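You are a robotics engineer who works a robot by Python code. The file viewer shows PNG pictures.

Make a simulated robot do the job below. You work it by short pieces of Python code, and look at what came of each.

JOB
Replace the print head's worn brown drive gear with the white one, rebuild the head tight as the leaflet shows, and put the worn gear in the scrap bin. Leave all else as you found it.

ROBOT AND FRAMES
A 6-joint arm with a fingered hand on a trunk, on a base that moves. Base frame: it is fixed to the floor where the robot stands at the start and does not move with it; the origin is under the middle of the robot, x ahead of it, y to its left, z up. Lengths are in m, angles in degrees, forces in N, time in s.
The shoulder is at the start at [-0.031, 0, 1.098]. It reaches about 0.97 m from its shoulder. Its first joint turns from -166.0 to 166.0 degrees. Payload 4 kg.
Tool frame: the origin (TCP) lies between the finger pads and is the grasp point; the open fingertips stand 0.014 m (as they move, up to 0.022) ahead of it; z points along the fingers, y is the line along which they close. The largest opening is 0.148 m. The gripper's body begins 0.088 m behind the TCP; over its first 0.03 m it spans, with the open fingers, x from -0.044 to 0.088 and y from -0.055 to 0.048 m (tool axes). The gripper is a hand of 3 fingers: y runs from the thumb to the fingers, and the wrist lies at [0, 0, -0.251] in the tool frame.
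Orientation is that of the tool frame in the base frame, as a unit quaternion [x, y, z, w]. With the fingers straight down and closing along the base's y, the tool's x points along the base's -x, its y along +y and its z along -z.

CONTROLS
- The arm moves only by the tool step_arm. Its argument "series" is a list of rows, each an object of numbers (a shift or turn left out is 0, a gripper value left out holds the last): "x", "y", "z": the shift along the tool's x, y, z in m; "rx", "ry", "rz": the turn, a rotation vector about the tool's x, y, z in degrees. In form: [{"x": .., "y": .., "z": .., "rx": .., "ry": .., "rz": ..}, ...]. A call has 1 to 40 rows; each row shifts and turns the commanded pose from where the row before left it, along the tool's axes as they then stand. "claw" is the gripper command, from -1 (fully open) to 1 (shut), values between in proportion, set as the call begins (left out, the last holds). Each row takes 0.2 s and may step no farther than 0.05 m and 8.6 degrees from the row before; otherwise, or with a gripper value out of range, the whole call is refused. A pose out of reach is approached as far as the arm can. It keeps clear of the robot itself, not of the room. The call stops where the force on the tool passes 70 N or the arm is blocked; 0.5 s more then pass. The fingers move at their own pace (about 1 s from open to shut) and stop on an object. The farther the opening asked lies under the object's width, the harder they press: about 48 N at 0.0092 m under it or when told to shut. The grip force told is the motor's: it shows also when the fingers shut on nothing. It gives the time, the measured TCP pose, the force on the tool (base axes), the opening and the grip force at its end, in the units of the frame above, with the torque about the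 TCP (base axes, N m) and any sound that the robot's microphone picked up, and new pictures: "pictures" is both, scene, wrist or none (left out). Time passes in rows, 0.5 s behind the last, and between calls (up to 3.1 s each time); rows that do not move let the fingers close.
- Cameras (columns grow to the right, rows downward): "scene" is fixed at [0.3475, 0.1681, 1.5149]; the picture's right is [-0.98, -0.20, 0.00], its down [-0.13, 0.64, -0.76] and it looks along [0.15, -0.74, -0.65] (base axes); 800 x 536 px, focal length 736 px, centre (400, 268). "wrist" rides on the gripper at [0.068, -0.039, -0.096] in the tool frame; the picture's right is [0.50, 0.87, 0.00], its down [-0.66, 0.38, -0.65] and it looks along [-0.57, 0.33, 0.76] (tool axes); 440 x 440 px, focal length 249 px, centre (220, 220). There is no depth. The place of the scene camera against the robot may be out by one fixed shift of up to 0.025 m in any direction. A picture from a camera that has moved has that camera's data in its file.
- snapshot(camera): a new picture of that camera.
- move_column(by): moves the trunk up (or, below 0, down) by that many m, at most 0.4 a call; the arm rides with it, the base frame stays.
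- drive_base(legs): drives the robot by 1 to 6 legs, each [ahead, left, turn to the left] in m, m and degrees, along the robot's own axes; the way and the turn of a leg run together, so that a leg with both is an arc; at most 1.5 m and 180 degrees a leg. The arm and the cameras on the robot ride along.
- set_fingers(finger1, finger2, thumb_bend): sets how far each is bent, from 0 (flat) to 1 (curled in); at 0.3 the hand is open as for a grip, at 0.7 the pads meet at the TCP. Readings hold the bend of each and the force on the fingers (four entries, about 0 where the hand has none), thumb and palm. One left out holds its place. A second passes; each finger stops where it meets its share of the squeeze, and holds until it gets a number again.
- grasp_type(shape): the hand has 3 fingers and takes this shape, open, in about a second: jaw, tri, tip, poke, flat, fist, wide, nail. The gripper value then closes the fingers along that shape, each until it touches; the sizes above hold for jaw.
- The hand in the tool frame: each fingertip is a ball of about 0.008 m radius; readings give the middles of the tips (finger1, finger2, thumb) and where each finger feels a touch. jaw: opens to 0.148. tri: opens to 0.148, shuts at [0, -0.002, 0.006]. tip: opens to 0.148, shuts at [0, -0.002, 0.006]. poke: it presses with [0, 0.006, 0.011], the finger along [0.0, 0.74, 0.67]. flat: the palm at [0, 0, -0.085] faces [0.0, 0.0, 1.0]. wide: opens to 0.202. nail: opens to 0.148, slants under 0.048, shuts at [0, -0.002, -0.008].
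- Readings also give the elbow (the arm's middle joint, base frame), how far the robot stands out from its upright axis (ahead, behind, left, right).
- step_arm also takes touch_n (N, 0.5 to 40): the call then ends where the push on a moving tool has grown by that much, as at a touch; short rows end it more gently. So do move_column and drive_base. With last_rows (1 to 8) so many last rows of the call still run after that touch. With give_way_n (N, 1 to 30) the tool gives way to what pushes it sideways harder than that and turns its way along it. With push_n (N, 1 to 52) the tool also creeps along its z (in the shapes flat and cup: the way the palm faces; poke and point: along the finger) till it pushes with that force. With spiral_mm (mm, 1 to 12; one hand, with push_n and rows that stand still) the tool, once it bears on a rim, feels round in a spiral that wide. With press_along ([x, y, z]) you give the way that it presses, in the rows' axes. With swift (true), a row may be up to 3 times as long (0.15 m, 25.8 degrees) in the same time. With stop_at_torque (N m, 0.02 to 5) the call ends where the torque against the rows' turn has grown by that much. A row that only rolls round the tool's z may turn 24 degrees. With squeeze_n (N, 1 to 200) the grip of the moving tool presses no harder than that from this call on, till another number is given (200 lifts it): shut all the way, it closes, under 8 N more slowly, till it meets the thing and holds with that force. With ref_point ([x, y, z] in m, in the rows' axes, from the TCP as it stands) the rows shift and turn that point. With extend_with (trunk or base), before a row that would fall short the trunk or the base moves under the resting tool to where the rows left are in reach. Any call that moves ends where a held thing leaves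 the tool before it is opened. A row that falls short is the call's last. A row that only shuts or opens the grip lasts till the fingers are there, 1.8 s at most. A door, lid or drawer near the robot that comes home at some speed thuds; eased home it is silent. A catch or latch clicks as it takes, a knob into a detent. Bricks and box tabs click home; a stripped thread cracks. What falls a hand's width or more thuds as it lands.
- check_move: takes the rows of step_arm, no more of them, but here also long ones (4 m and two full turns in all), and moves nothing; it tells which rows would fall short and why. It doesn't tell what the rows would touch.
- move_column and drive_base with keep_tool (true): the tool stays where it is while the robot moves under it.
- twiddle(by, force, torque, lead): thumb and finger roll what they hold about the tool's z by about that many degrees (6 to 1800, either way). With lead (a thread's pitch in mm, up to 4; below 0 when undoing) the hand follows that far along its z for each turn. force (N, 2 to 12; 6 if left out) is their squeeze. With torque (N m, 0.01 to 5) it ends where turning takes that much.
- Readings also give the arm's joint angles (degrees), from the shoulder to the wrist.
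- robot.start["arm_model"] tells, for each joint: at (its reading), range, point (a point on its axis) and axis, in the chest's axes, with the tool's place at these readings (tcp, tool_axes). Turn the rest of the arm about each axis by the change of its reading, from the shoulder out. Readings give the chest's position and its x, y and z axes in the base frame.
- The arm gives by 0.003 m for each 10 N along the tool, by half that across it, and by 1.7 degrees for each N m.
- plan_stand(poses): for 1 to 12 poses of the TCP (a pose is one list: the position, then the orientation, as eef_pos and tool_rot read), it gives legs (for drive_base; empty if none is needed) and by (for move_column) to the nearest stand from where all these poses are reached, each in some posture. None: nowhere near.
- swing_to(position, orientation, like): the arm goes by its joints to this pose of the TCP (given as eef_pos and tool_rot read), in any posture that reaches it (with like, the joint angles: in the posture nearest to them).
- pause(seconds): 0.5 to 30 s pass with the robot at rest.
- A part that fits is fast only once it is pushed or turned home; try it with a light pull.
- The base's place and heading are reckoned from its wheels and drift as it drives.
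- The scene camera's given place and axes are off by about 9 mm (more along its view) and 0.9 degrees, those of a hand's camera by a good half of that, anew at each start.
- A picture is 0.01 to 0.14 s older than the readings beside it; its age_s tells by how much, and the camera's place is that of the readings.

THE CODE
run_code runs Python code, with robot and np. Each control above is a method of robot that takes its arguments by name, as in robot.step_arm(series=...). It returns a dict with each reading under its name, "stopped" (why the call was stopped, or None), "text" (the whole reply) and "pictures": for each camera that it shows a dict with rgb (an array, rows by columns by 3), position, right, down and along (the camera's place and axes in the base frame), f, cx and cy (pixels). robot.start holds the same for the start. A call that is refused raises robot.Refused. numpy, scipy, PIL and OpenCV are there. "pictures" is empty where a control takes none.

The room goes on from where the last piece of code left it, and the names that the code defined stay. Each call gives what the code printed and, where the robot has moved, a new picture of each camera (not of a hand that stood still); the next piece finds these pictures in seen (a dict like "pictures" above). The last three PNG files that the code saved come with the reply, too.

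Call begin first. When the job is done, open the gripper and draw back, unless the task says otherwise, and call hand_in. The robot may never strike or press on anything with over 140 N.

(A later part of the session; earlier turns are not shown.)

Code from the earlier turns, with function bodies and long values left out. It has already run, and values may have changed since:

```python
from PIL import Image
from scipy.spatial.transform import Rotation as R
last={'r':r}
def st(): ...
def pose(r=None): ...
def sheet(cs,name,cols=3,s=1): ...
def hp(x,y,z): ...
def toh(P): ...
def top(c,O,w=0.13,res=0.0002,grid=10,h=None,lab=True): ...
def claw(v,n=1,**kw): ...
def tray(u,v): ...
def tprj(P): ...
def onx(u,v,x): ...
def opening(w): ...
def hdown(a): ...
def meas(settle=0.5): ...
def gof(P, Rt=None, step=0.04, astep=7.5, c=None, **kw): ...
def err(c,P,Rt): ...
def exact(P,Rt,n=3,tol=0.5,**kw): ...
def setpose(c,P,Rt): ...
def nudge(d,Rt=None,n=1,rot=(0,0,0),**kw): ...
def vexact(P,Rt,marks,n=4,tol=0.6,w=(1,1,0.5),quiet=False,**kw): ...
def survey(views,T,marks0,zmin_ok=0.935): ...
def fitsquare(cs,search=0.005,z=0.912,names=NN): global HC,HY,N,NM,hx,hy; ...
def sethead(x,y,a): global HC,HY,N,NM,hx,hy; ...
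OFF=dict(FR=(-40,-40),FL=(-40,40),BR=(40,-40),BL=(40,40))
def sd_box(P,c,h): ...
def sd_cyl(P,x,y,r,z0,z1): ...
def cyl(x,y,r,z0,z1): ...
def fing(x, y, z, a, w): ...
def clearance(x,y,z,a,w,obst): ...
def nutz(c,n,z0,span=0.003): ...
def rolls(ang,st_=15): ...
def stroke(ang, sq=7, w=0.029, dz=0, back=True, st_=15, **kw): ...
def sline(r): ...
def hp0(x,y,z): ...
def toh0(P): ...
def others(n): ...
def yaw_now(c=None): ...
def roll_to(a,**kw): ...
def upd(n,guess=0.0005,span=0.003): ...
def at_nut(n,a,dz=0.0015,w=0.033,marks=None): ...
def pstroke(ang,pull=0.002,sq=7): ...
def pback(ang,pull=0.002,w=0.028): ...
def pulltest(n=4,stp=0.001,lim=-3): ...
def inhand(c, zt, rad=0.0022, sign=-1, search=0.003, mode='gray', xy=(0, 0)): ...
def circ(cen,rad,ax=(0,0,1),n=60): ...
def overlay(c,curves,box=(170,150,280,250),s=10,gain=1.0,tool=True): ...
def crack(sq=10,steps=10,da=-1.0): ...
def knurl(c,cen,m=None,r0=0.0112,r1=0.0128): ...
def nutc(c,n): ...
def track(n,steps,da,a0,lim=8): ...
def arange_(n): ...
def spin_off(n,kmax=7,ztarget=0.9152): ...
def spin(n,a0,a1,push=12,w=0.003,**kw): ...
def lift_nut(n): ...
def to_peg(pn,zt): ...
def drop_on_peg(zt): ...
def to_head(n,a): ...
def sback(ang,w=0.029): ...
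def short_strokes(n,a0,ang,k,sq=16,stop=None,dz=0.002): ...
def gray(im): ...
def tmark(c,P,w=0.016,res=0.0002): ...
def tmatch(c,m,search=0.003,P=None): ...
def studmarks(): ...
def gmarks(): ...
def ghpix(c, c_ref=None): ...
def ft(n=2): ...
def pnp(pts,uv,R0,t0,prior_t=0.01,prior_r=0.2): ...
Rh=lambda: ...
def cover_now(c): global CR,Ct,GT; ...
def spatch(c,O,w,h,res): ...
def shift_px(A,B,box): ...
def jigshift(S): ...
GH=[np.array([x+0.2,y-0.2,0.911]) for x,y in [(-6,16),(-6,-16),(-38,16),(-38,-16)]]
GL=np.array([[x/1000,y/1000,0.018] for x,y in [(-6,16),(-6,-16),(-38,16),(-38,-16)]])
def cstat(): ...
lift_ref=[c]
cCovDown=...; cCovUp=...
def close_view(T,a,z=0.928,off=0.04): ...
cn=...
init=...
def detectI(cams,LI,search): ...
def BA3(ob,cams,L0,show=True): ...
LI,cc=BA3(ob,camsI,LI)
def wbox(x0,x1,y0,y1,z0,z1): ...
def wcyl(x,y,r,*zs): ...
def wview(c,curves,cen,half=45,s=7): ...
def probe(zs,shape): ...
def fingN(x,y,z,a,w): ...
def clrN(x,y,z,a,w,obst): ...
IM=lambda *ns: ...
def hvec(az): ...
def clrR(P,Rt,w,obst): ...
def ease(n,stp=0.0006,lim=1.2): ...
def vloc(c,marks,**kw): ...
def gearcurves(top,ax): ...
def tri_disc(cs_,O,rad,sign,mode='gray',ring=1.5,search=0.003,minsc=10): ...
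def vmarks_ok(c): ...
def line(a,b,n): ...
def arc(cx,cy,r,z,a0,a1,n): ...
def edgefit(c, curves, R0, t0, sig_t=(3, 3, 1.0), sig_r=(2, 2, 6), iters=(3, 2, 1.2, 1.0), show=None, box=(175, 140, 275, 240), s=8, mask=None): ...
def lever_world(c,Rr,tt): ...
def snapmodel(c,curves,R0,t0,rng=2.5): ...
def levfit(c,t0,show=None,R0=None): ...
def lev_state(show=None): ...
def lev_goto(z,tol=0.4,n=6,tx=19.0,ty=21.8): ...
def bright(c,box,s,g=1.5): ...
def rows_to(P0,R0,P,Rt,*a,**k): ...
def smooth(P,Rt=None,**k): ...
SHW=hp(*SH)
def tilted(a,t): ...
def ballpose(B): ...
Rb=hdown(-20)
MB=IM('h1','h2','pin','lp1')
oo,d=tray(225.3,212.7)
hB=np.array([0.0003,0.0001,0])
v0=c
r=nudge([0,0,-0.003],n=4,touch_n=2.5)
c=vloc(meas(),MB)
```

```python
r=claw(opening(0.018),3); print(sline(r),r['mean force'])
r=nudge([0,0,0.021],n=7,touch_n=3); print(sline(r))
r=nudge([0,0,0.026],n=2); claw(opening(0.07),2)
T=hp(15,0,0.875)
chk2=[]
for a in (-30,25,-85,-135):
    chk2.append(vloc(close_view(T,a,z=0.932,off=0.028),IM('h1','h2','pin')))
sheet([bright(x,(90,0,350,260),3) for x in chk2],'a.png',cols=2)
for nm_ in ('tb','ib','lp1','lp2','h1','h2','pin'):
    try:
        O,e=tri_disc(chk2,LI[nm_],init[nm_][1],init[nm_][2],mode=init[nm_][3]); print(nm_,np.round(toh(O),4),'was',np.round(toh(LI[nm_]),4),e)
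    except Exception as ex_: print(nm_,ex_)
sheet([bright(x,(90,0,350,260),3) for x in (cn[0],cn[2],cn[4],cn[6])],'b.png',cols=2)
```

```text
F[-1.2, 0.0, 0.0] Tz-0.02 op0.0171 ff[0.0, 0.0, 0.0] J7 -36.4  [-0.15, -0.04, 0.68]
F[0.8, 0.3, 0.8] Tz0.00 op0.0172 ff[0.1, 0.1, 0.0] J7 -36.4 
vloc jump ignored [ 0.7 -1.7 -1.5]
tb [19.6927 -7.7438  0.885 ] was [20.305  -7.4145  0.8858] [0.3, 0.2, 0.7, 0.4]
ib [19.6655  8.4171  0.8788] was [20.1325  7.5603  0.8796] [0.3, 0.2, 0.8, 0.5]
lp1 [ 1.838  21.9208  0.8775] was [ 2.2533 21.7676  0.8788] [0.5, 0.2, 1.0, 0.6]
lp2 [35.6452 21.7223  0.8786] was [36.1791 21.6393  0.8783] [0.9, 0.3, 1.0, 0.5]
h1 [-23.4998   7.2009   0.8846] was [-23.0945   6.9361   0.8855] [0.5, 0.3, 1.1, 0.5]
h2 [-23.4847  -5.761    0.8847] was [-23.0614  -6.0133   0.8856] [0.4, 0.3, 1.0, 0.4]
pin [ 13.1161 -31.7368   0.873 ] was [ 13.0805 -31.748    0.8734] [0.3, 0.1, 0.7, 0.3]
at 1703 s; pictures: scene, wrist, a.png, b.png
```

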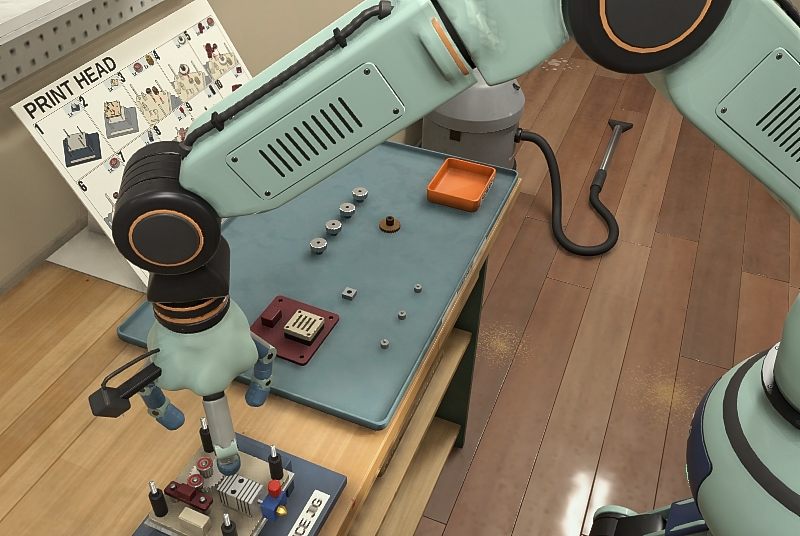

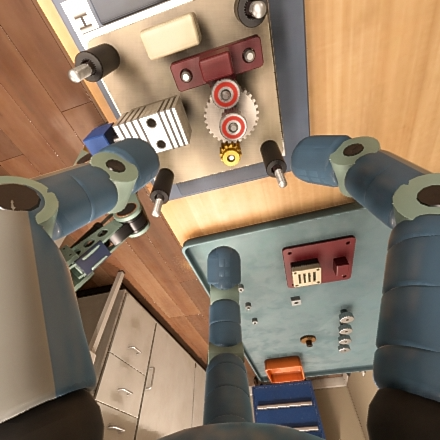

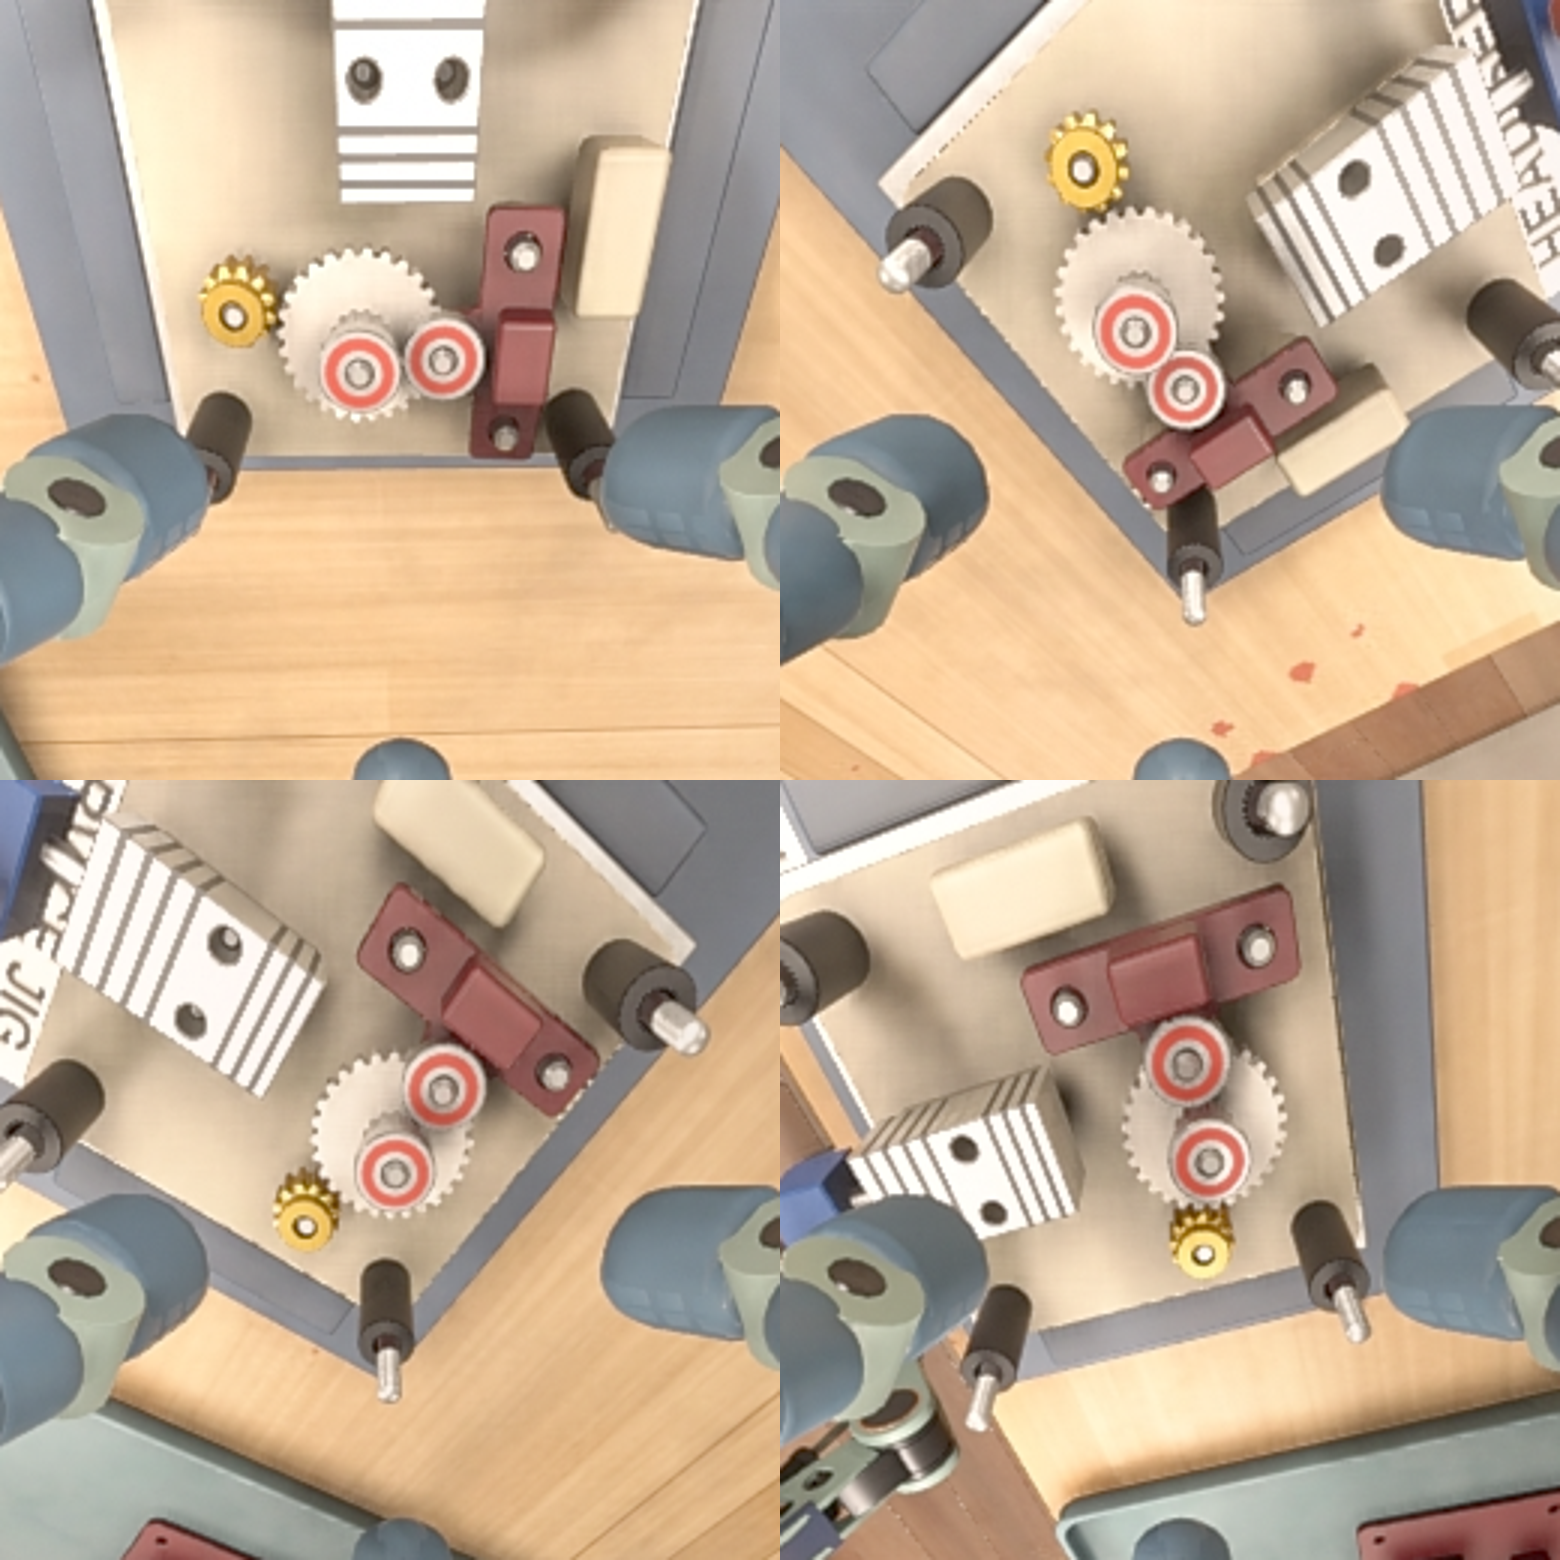

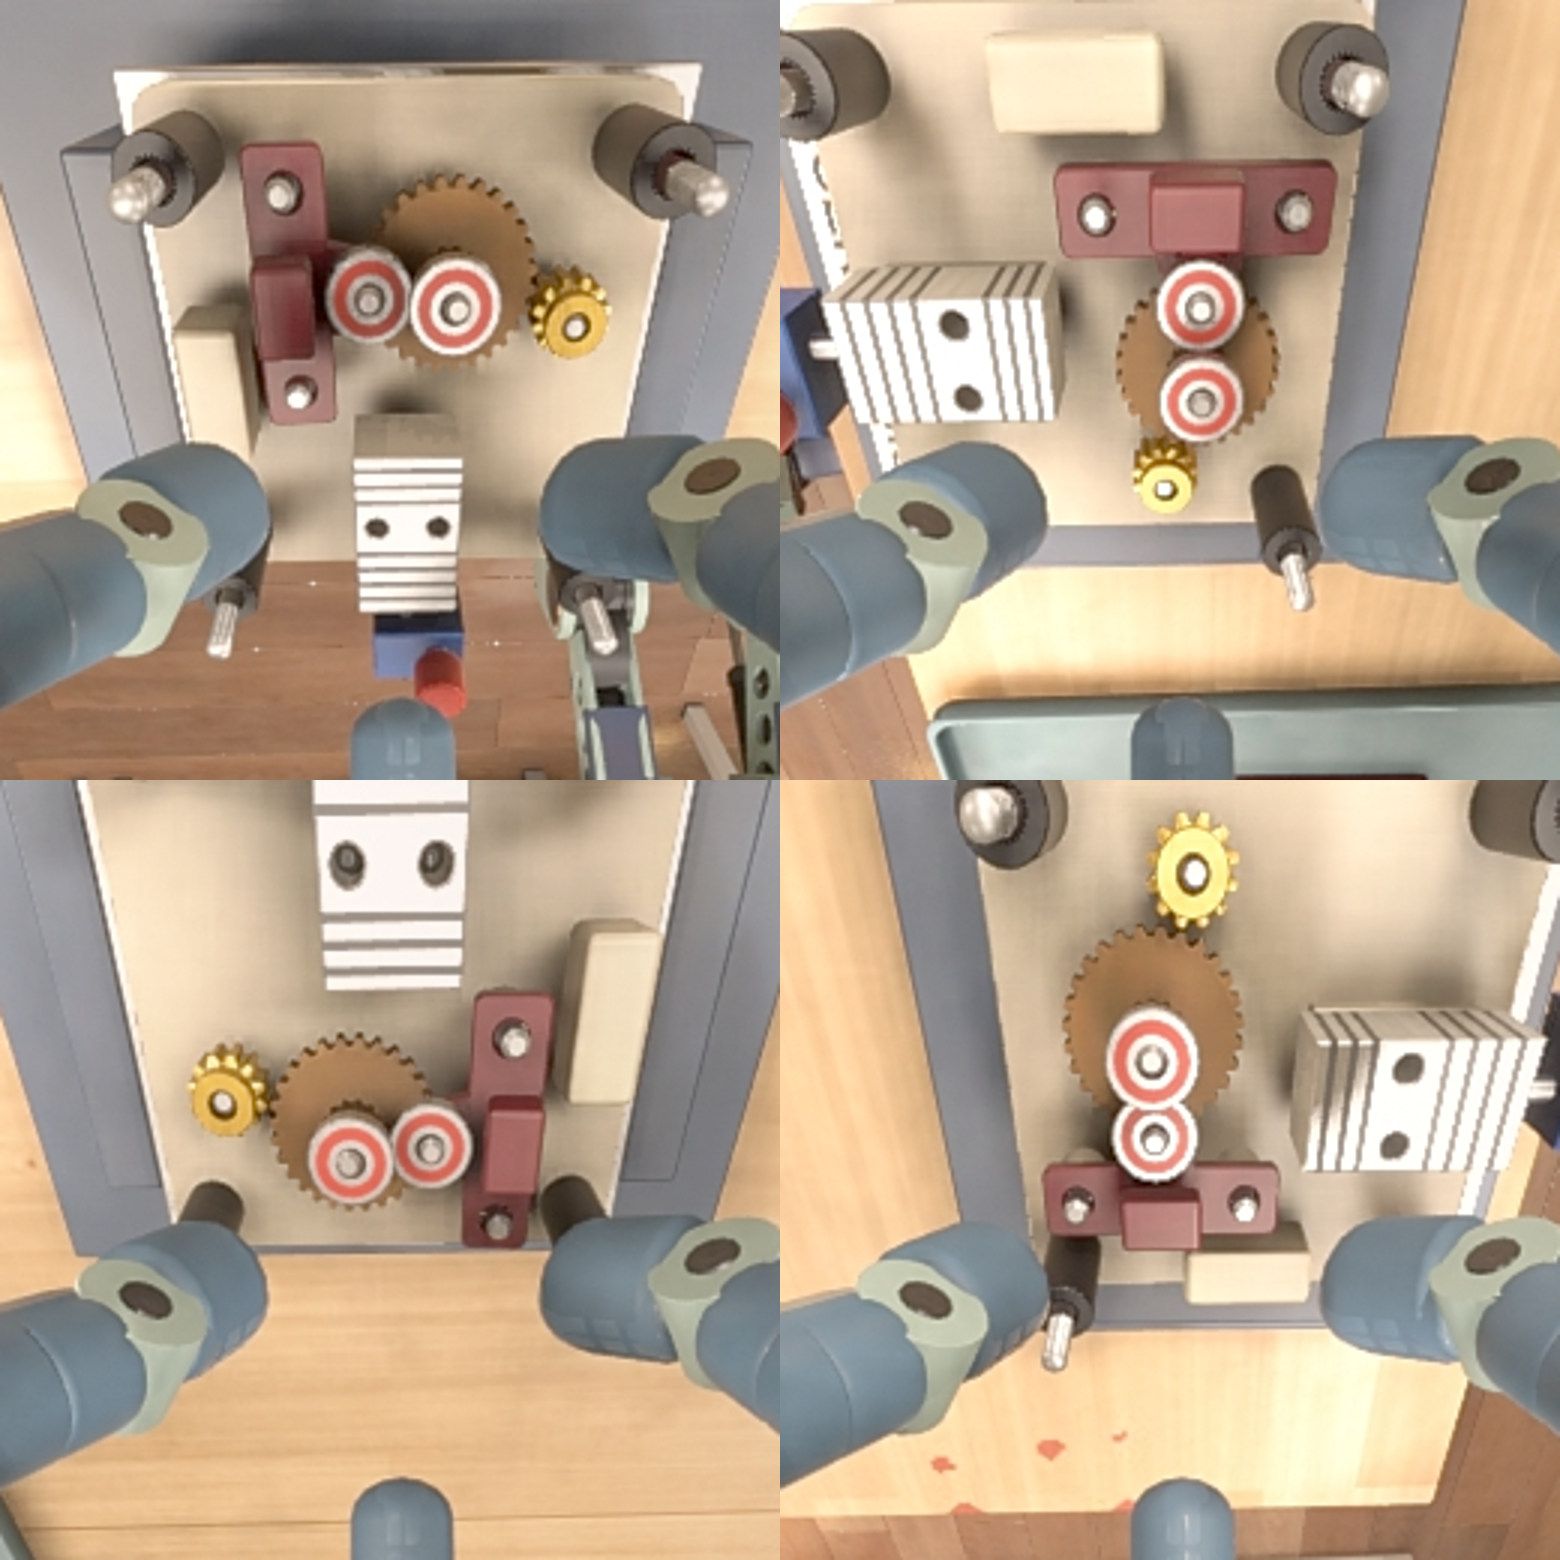

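```python
print(np.round(GL*1000,1))
print(GH, toh(cCovDown['P']), toh(cCovUp['P']))
print([np.round(toh(x['P']),4) for x in lift_ref])
nudge([0,0,0.03],n=2)
smooth(hp(110,-284,0.96),hdown(-30),vmax=0.03)
r=robot.grasp_type(shape='tip'); last['r']=r
claw(opening(0.05),2)
smooth(hp(121,-284.3,0.86),hdown(-30.6),vmax=0.02)
c=meas(); v0=c
sheet([c,cCovUp,cCovDown],'a.png',cols=3)
```

```text
[[ -6.  16.  18.]
 [ -6. -16.  18.]
 [-38.  16.  18.]
 [-38. -16.  18.]]
[array([-5.8  , 15.8  ,  0.911]), array([ -5.8  , -16.2  ,   0.911]), array([-37.8  ,  15.8  ,   0.911]), array([-37.8  , -16.2  ,   0.911])] [ 121.7545 -284.6332    0.806 ] [ 121.9744 -284.0904    0.8349]
[array([29.5964,  0.474 ,  0.9197]), array([30.3912,  0.9042,  0.922 ]), array([30.3115,  0.7433,  0.9254]), array([30.0559,  0.7483,  0.9288]), array([31.3856, -0.2543,  0.9315]), array([29.2839,  0.0723,  0.9344])]
at 1715 s; pictures: scene, wrist, a.png
```

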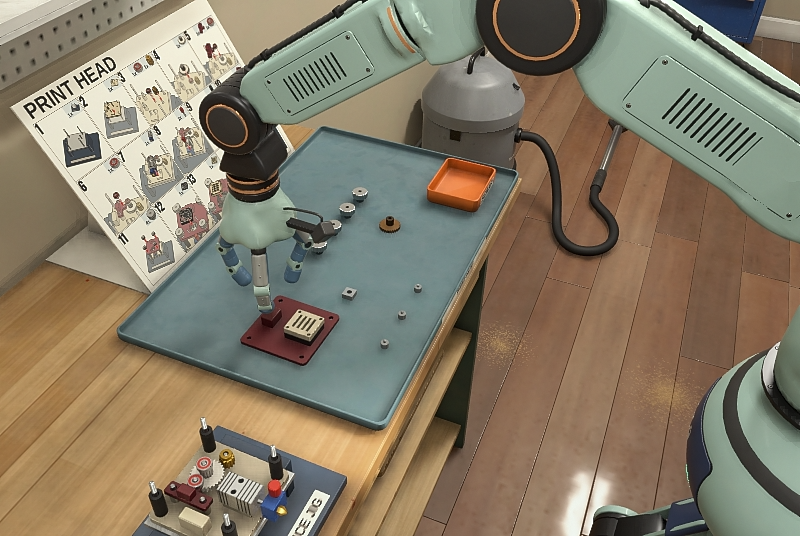

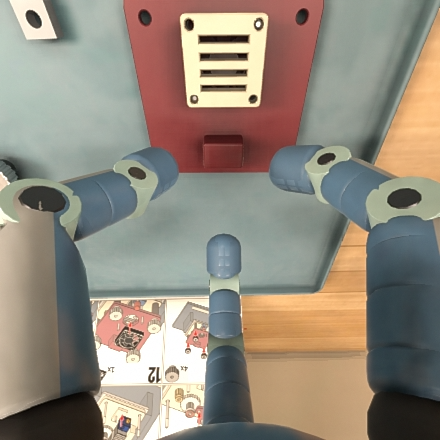

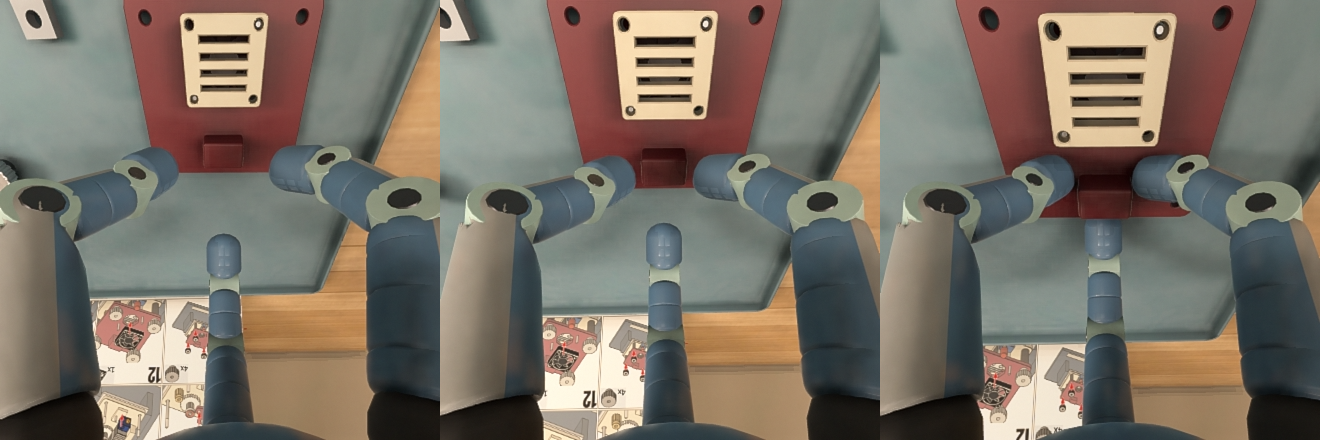

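```python
claw(opening(0.0735),2)
vs=[v0]
for xy,a in (((110,-284),-30.6),((100,-255),30),((100,-315),-90)):
    smooth(hp(*xy,0.87),hdown(a),vmax=0.02); vs.append(meas())
CH={}
for nme,(ox,oy) in dict(FR=(-40,-40),FL=(-40,40),BR=(40,-40),BL=(40,40)).items():
    O=hp(91.9+ox+oy*0.0105,-284+oy-ox*0.0105,0.789)
    try:
        O2,e=tri_disc(vs,O,0.0034,-1,minsc=20,search=0.004); CH[nme]=O2; print(nme,np.round(toh(O2),4),e)
    except Exception as ex_: print(nme,ex_)
sheet([top(c,hp(92,-284,0.789),w=0.12,res=0.0002) for c in vs],'a.png',cols=2)
```

```text
FR [  50.5925 -323.9575    0.7872] [0.3, 0.2, 0.5]
FL [  50.9912 -243.6213    0.7899] [0.2, 0.2]
BR [ 131.0261 -324.6182    0.7878] [0.1, 0.6, 0.8]
BL [ 131.7337 -243.9465    0.788 ] [0.1, 0.6, 0.7]
at 1728 s; pictures: scene, wrist, a.png
```

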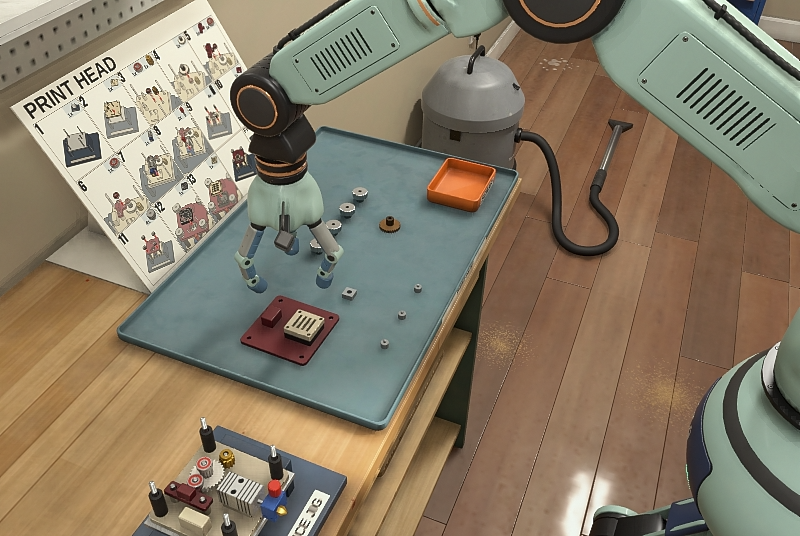

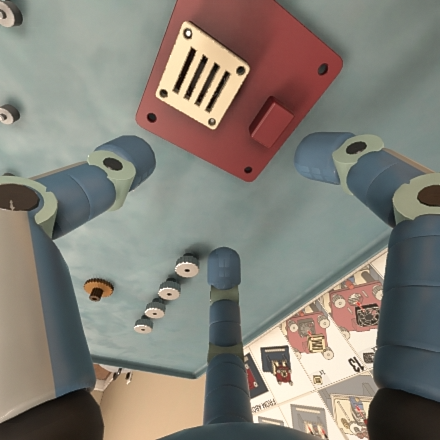

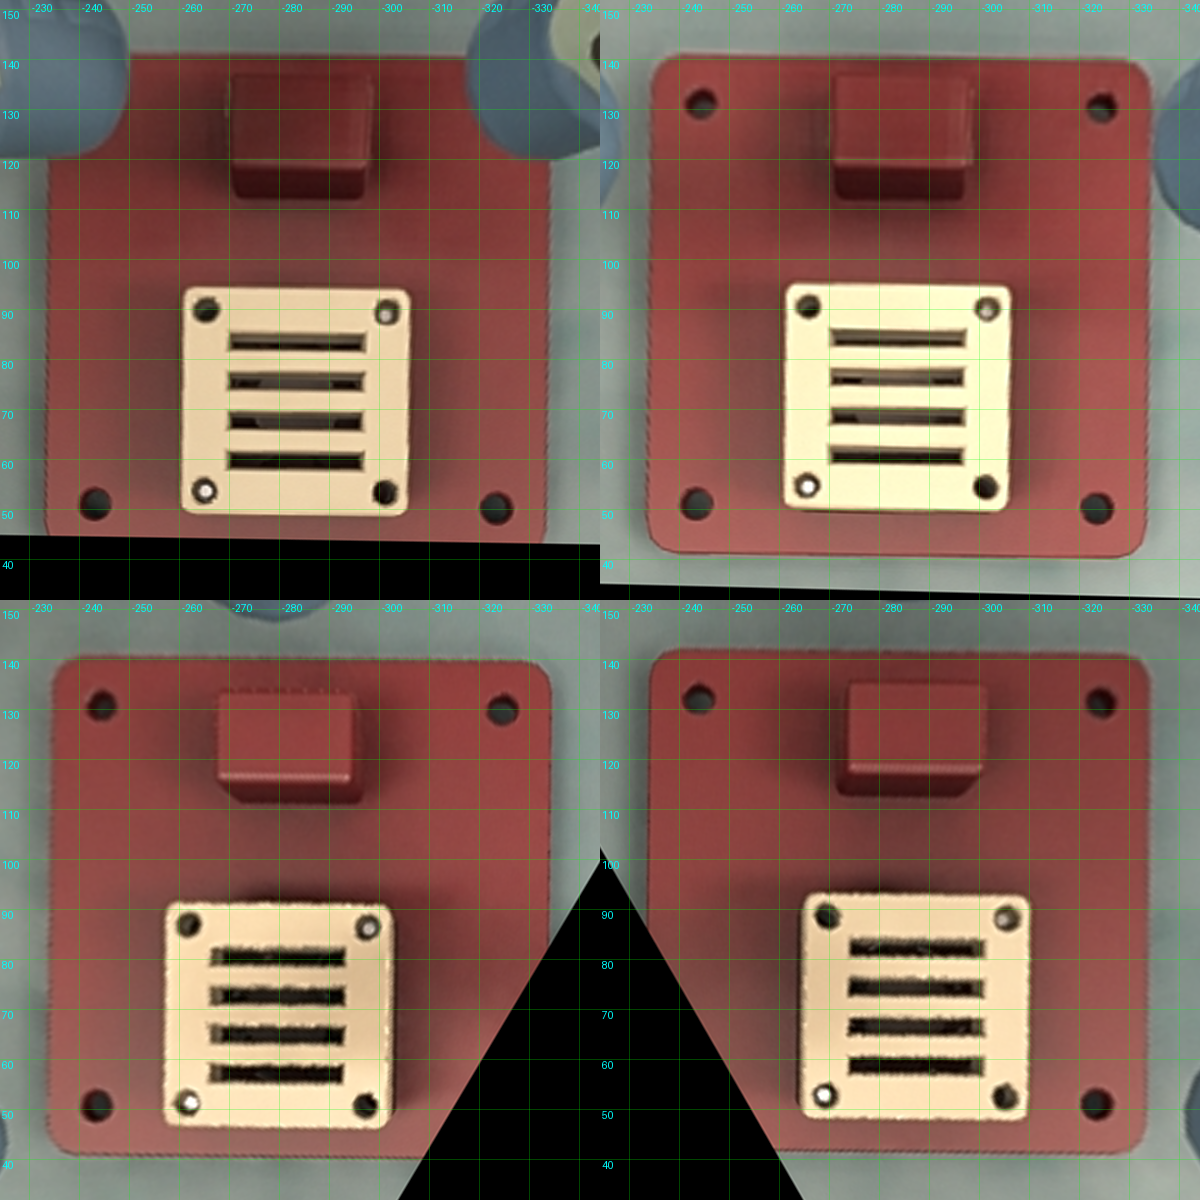

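```python
CC=np.array([91.1,-284.0]); cy=-0.45
def covp(x,y,z): 
    a=np.radians(cy); return hp(CC[0]+x*np.cos(a)-y*np.sin(a),CC[1]+x*np.sin(a)+y*np.cos(a),z)
MC=[(covp(-40,-40,0.788),0.0034,-1,'gray',20),(covp(-40,40,0.788),0.0034,-1,'gray',20)]
Rc_=hdown(-30+cy)
smooth(covp(29.3,0,0.85),Rc_,vmax=0.02)
claw(opening(0.033),3)
c=vexact(covp(29.3,0,0.828),Rc_,MC,tol=0.7,step=0.008,touch_n=3); v0=c
r=gof(covp(29.3,0,0.8055),Rc_,c=c,step=0.004,touch_n=3); print(sline(r))
c=vexact(covp(29.3,0,0.8055),Rc_,MC,tol=0.5,step=0.002,touch_n=3); print(st()['mean force'],st()['finger forces'],st()['fingertips'])
sheet([bright(x,(80,0,370,290),3) for x in (c,cCovDown)],'a.png',cols=2)
```

```text
err mm [-0.0272  0.1918  0.2421] [-0.0032 -0.0843 -0.0368] nv None
F[-0.3, -0.2, 1.6] Tz0.00 op0.0334 ff[0.1, 0.1, 1.1] J7 -56.8 stopped in row 6: the force on the tool changed by as much as was asked; the commanded pose now lies on the row's line, as far along as the tool got
err mm [0.1903 0.1361 0.6277] [0.1017 0.0656 0.2731] nv None
[0.06, 0.63, 0.28] [0.0, 0.0, 0.1, 0.1, 0.0, 0.1] [[0.0211, 0.0122, 0.0068], [-0.0209, 0.0123, 0.0054], [-0.0004, -0.025, 0.006]]
at 1743 s; pictures: scene, wrist, a.png
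```

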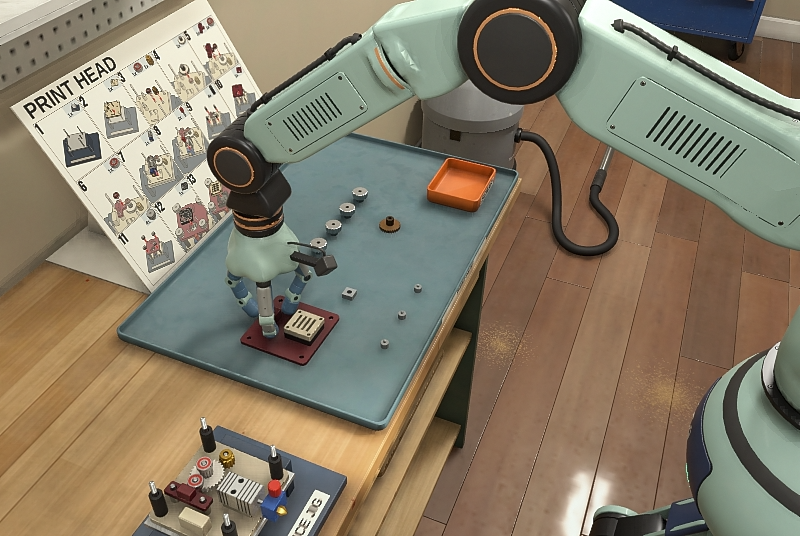

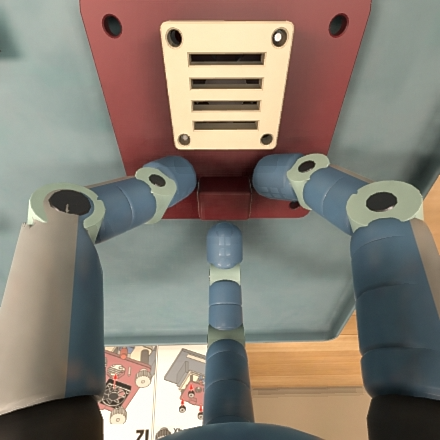

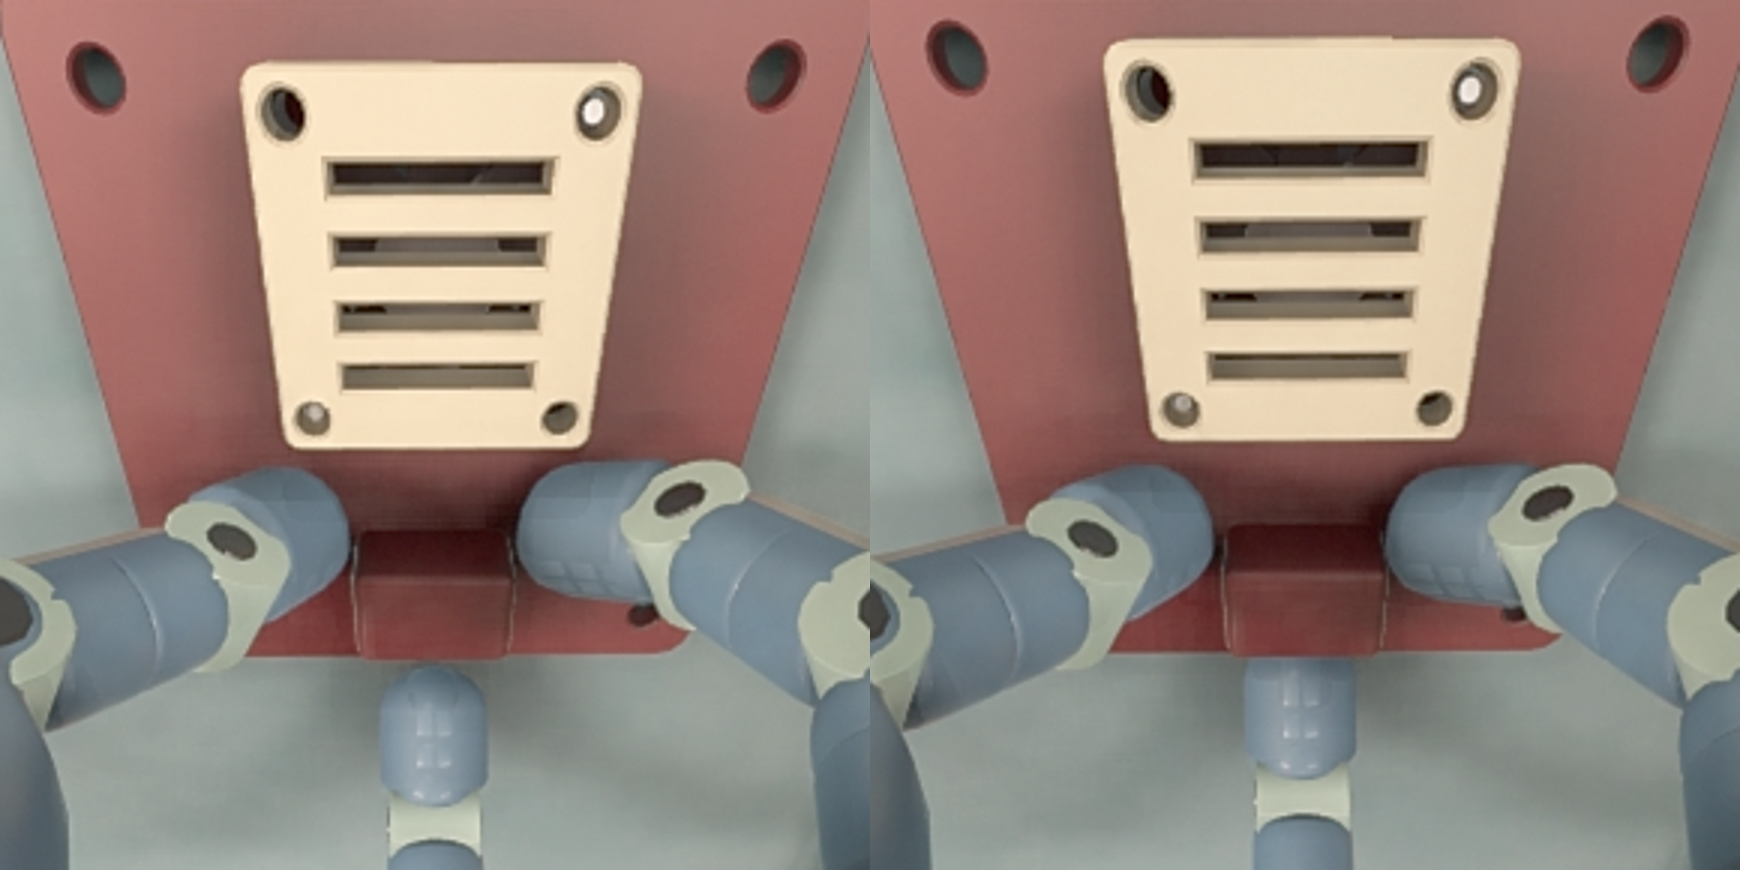

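```python
cpre2=meas()
Rw0=Rh()*R.from_euler('z',cy,degrees=True); CR=cpre2['R'].inv()*Rw0; Ct=cpre2['R'].inv().apply(covp(0,0,0.788)-cpre2['P'])
x=cover_now(cpre2); print('before',np.round(x[0],4),np.round(x[1],1),x[2])
r=claw(1,3,squeeze_n=9); print(sline(r),r['mean force'],r['fingertips'],r.get('touch'))
c,x=cstat(); v0=c
r=nudge([0,0,0.006],n=4,touch_n=4)
c,x=cstat(); print(st().get('touch'))
sheet([bright(x,(80,0,370,290),3) for x in (c,lift_ref[-1])],'a.png',cols=2)
```

```text
before [  92.3375 -283.3781    0.7889] [ 0.9 -2.  -0.5] 0.07096570473154884
F[-0.2, -0.2, 0.4] Tz0.01 op0.0240 ff[5.5, 4.5, 5.4] J7 -56.5  [0.09, 0.1, 0.09] [[0.0193, 0.0113, 0.0059], [-0.0129, 0.0066, 0.0063], [0.0001, -0.0205, 0.0057]] [[0.0147, 0.0073, 0.0068], [-0.0071, 0.0036, 0.0054], [0.003, -0.0161, 0.0062]]
tcp [ 120.6021 -284.0991    0.8061] F[-0.4, 0.4, -1.6] Tz0.04 op0.0248 ff[6.8, 5.6, 6.5] J7 -56.5  [0.76, 0.13, 0.02] cov [  92.5666 -282.3364    0.7892] [ 1.  -2.4 -0.9] 0.27
tcp [ 120.287  -284.5533    0.8116] F[-0.5, -0.1, -1.0] Tz-0.03 op0.0248 ff[8.0, 6.4, 7.2] J7 -56.5  [0.02, 0.13, -0.69] cov [  92.4179 -282.3046    0.7935] [ 1.7 -3.8 -1.4] 0.08
[[0.015, 0.0075, 0.0066], [-0.0087, 0.0036, 0.0046], [0.0021, -0.015, 0.0062]]
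at 1747 s; pictures: scene, wrist, a.png
```

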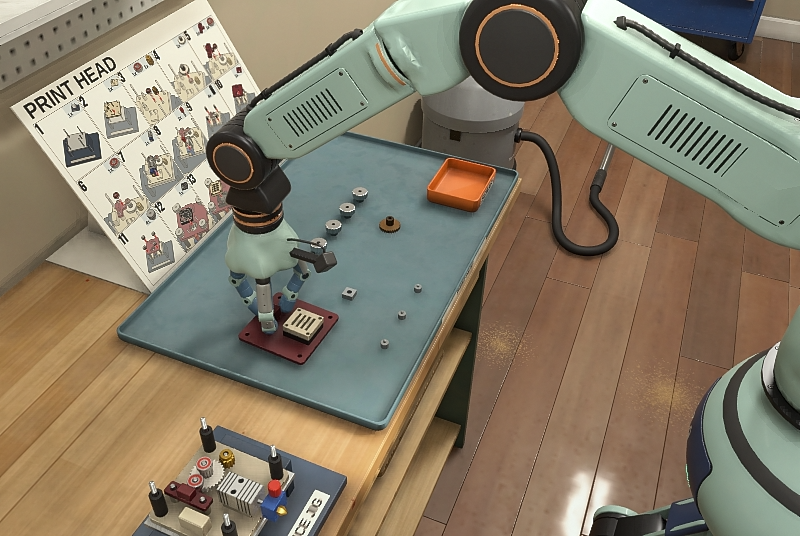

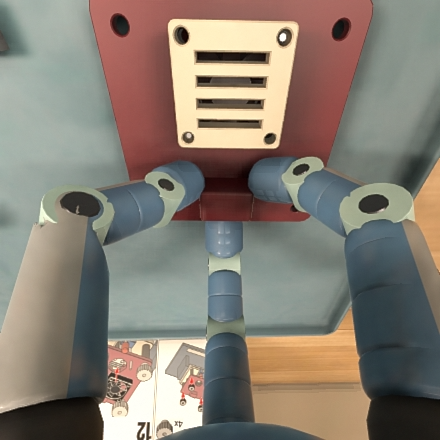

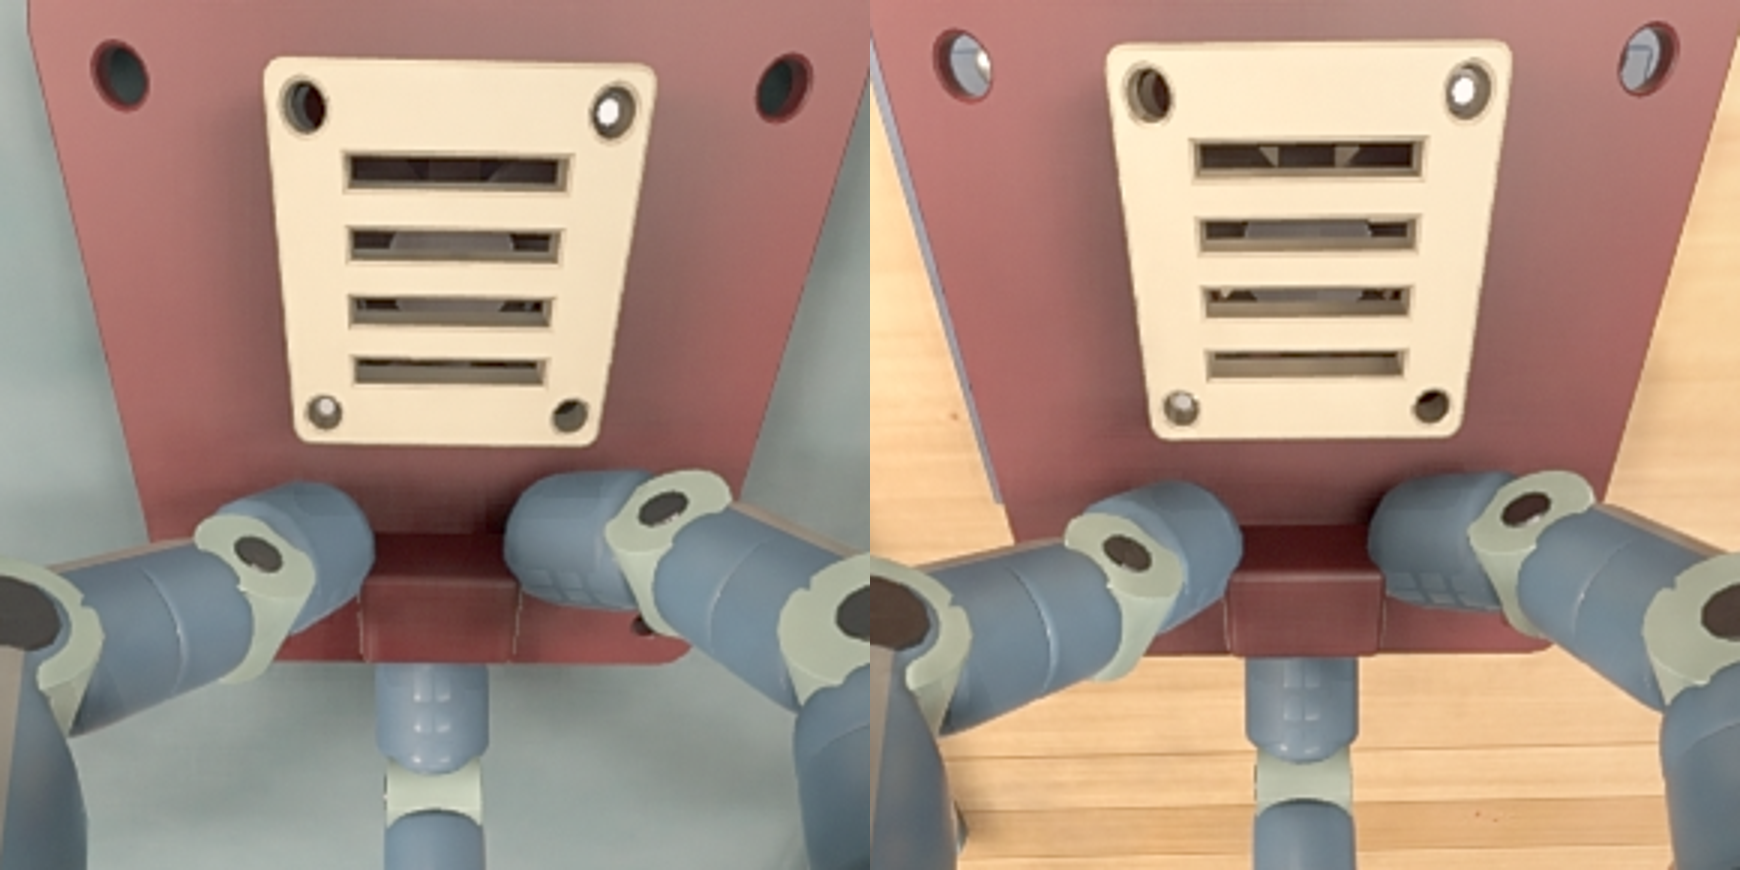

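```python
def holepx(c,uv0,rad=15):
    im=c['rgb'].astype(np.float32); red=(im[...,0]-im[...,1])/(im[...,0]+im[...,1]+10)
    Y,X=np.mgrid[0:440,0:440]; u=np.array(uv0,float)
    for it in range(3):
        d=np.hypot(X+0.5-u[0],Y+0.5-u[1]); bg=np.median(red[(d>rad)&(d<rad+3)])
        w=np.clip((0.75*bg-red)/(0.5*bg),0,1)*(d<rad)
        if w.sum()<20: return np.array([np.nan,np.nan])
        u=np.array([(w*(X+0.5)).sum(),(w*(Y+0.5)).sum()])/w.sum()
    return u
FH=np.array([[-0.04,-0.04,-0.0025],[-0.04,0.04,-0.0025]])
CR0=cpre2['R'].inv()*Rw0; Ct0=cpre2['R'].inv().apply(covp(0,0,0.788)-cpre2['P'])
uv0=tprj(CR0.apply(FH)+Ct0); uvh=np.array([holepx(cpre2,u) for u in uv0]); print(uv0,uvh)
GT=list(CR0.apply(GL)+Ct0); uvg=ghpix(cpre2); print(tprj(np.array(GT)),uvg)
def back(uv,zc,CR_,Ct_):
    oo,d=tray(*uv); o2=CR_.inv().apply(oo-Ct_); d2=CR_.inv().apply(d); return o2+d2*(zc-o2[2])/d2[2]
print([np.round(back(u,-0.0025,CR0,Ct0)*1000,1) for u in uvh],[np.round(back(u,0.018,CR0,Ct0)*1000,1) for u in uvg])
for x in lift_ref[-2:]: print([holepx(x,u) for u in uv0])
c,x=cstat(); robot.pause(seconds=4); c,x=cstat(); print([holepx(c,u+[6,0]) for u in uv0])
```

```text
[[113.5688  23.9028]
 [333.9308  22.5286]] [[114.0344  26.0656]
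 [336.1822  25.1267]]
[[265.6175 136.8243]
 [183.5818 137.5165]
 [277.6766  34.9406]
 [173.0974  35.6172]] [[266.6287 139.3856]
 [184.5799 139.4717]
 [278.4936  37.5039]
 [174.866   37.8741]]
[array([-39.4, -40. ,  -2.5]), array([-39.2,  41. ,  -2.5])] [array([-5. , 16.5, 18. ]), array([ -5.2, -15.7,  18. ]), array([-37.4,  16.3,  18. ]), array([-37.4, -15.5,  18. ])]
[array([113.0597,  22.1214]), array([337.2377,  19.849 ])]
[array([113.322 ,  21.8118]), array([337.1407,  19.5614])]
tcp [ 120.287  -284.5533    0.8115] F[0.7, 0.1, -0.8] Tz-0.01 op0.0248 ff[8.0, 6.4, 7.2] J7 -56.5  [0.06, -0.12, -1.1] cov [  92.6403 -282.3052    0.7934] [ 1.7 -4.5 -1.5] 0.08
tcp [ 120.287  -284.5533    0.8115] F[-0.2, -0.1, -0.7] Tz-0.01 op0.0250 ff[8.9, 6.2, 8.3] J7 -56.5  [0.51, -0.08, -0.47] cov [  92.8716 -282.1482    0.7941] [ 0.9 -4.2 -1.3] 0.07
[array([120.1973,  26.1702]), array([339.3107,  28.9541])]
at 1752 s; pictures: scene, wrist
```

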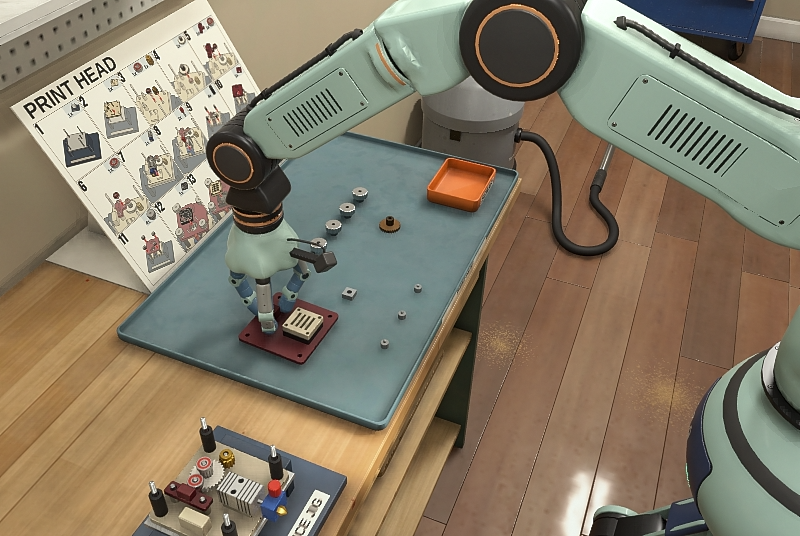

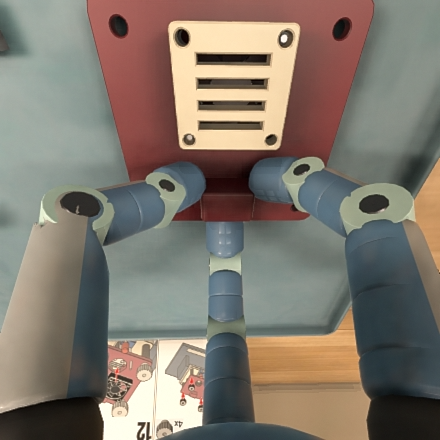

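```python
Ct0b=Ct0+CR0.apply([0.0007,0.0004,0])
PT6=np.array([back(u,-0.0025,CR0,Ct0b) for u in uvh]+[back(u,0.018,CR0,Ct0b) for u in uvg])
cv_=dict(R=CR0,t=Ct0b)
def cov2(c,quiet=False):
    global GT
    for it in range(2):
        pr=cv_['R'].apply(PT6)+cv_['t']; GT=list(pr[2:])
        uv=np.r_[[holepx(c,u) for u in tprj(pr[:2])],ghpix(c)]; ok=~np.isnan(uv[:,0])
        cv_['R'],cv_['t'],res=pnp(PT6[ok],uv[ok],cv_['R'],cv_['t'])
    Rw=c['R']*cv_['R']; Pw=c['P']+c['R'].apply(cv_['t'])
    hs={n:toh(Pw+Rw.apply([OFF[n][0]/1000 if abs(OFF[n][0])>1 else OFF[n][0],OFF[n][1]/1000 if abs(OFF[n][1])>1 else OFF[n][1],-0.005])) for n in OFF}
    rv=np.degrees((Rh().inv()*Rw).as_rotvec())
    if not quiet: print('tcp',np.round(toh(c['P']),4),'cov',np.round(toh(Pw),4),np.round(rv,1),'res %.2f'%res,ok.sum(),st()['mean force'] if 'mean force' in st() else '')
    return Pw,Rw,hs,rv
print(OFF)
cov2(cpre2); cov2(c)
r=smooth(pose()[0]+[0,0,0.125],None,vmax=0.015); print(sline(r))
c=meas(); cov2(c)
r=smooth(hp(29.5,0,0.945),hdown(-30),vmax=0.015); print(sline(r))
c=meas(); x=cov2(c); print({k:np.round(v,4) for k,v in x[2].items()})
Image.fromarray(c['rgb']).resize((880,880),Image.LANCZOS).save('a.png')
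```

```text
{'FR': (-40, -40), 'FL': (-40, 40), 'BR': (40, -40), 'BL': (40, 40)}
tcp [ 120.6076 -284.049     0.8061] cov [  91.8024 -283.6071    0.788 ] [ 0.  -0.  -0.5] res 0.02 6 [0.51, -0.08, -0.47]
tcp [ 120.287  -284.5533    0.8115] cov [  92.0927 -282.5581    0.7931] [-0.6 -1.3 -1.2] res 0.19 6 [0.51, -0.08, -0.47]
F[0.3, -0.2, -0.7] Tz-0.02 op0.0249 ff[9.0, 6.0, 8.2] J7 -56.5 
tcp [ 121.8561 -283.7402    0.9387] cov [  93.6814 -281.7381    0.9202] [-0.5 -1.2 -1.2] res 0.30 6 [0.15, -0.04, -0.52]
F[0.3, -0.8, -1.0] Tz0.01 op0.0249 ff[9.3, 6.0, 8.0] J7 -26.6 
tcp [30.0531  1.7771  0.9448] cov [1.9254 4.049  0.9263] [-0.6 -1.4 -2. ] res 0.19 6 [-0.21, -0.45, -0.71]
{'FR': array([-39.3075, -34.5991,   0.9208]), 'FL': array([-36.5329,  45.3491,   0.92  ]), 'BR': array([ 40.6217, -37.3546,   0.9227]), 'BL': array([43.3963, 42.5936,  0.9219])}
at 1762 s; pictures: scene, wrist, a.png
```

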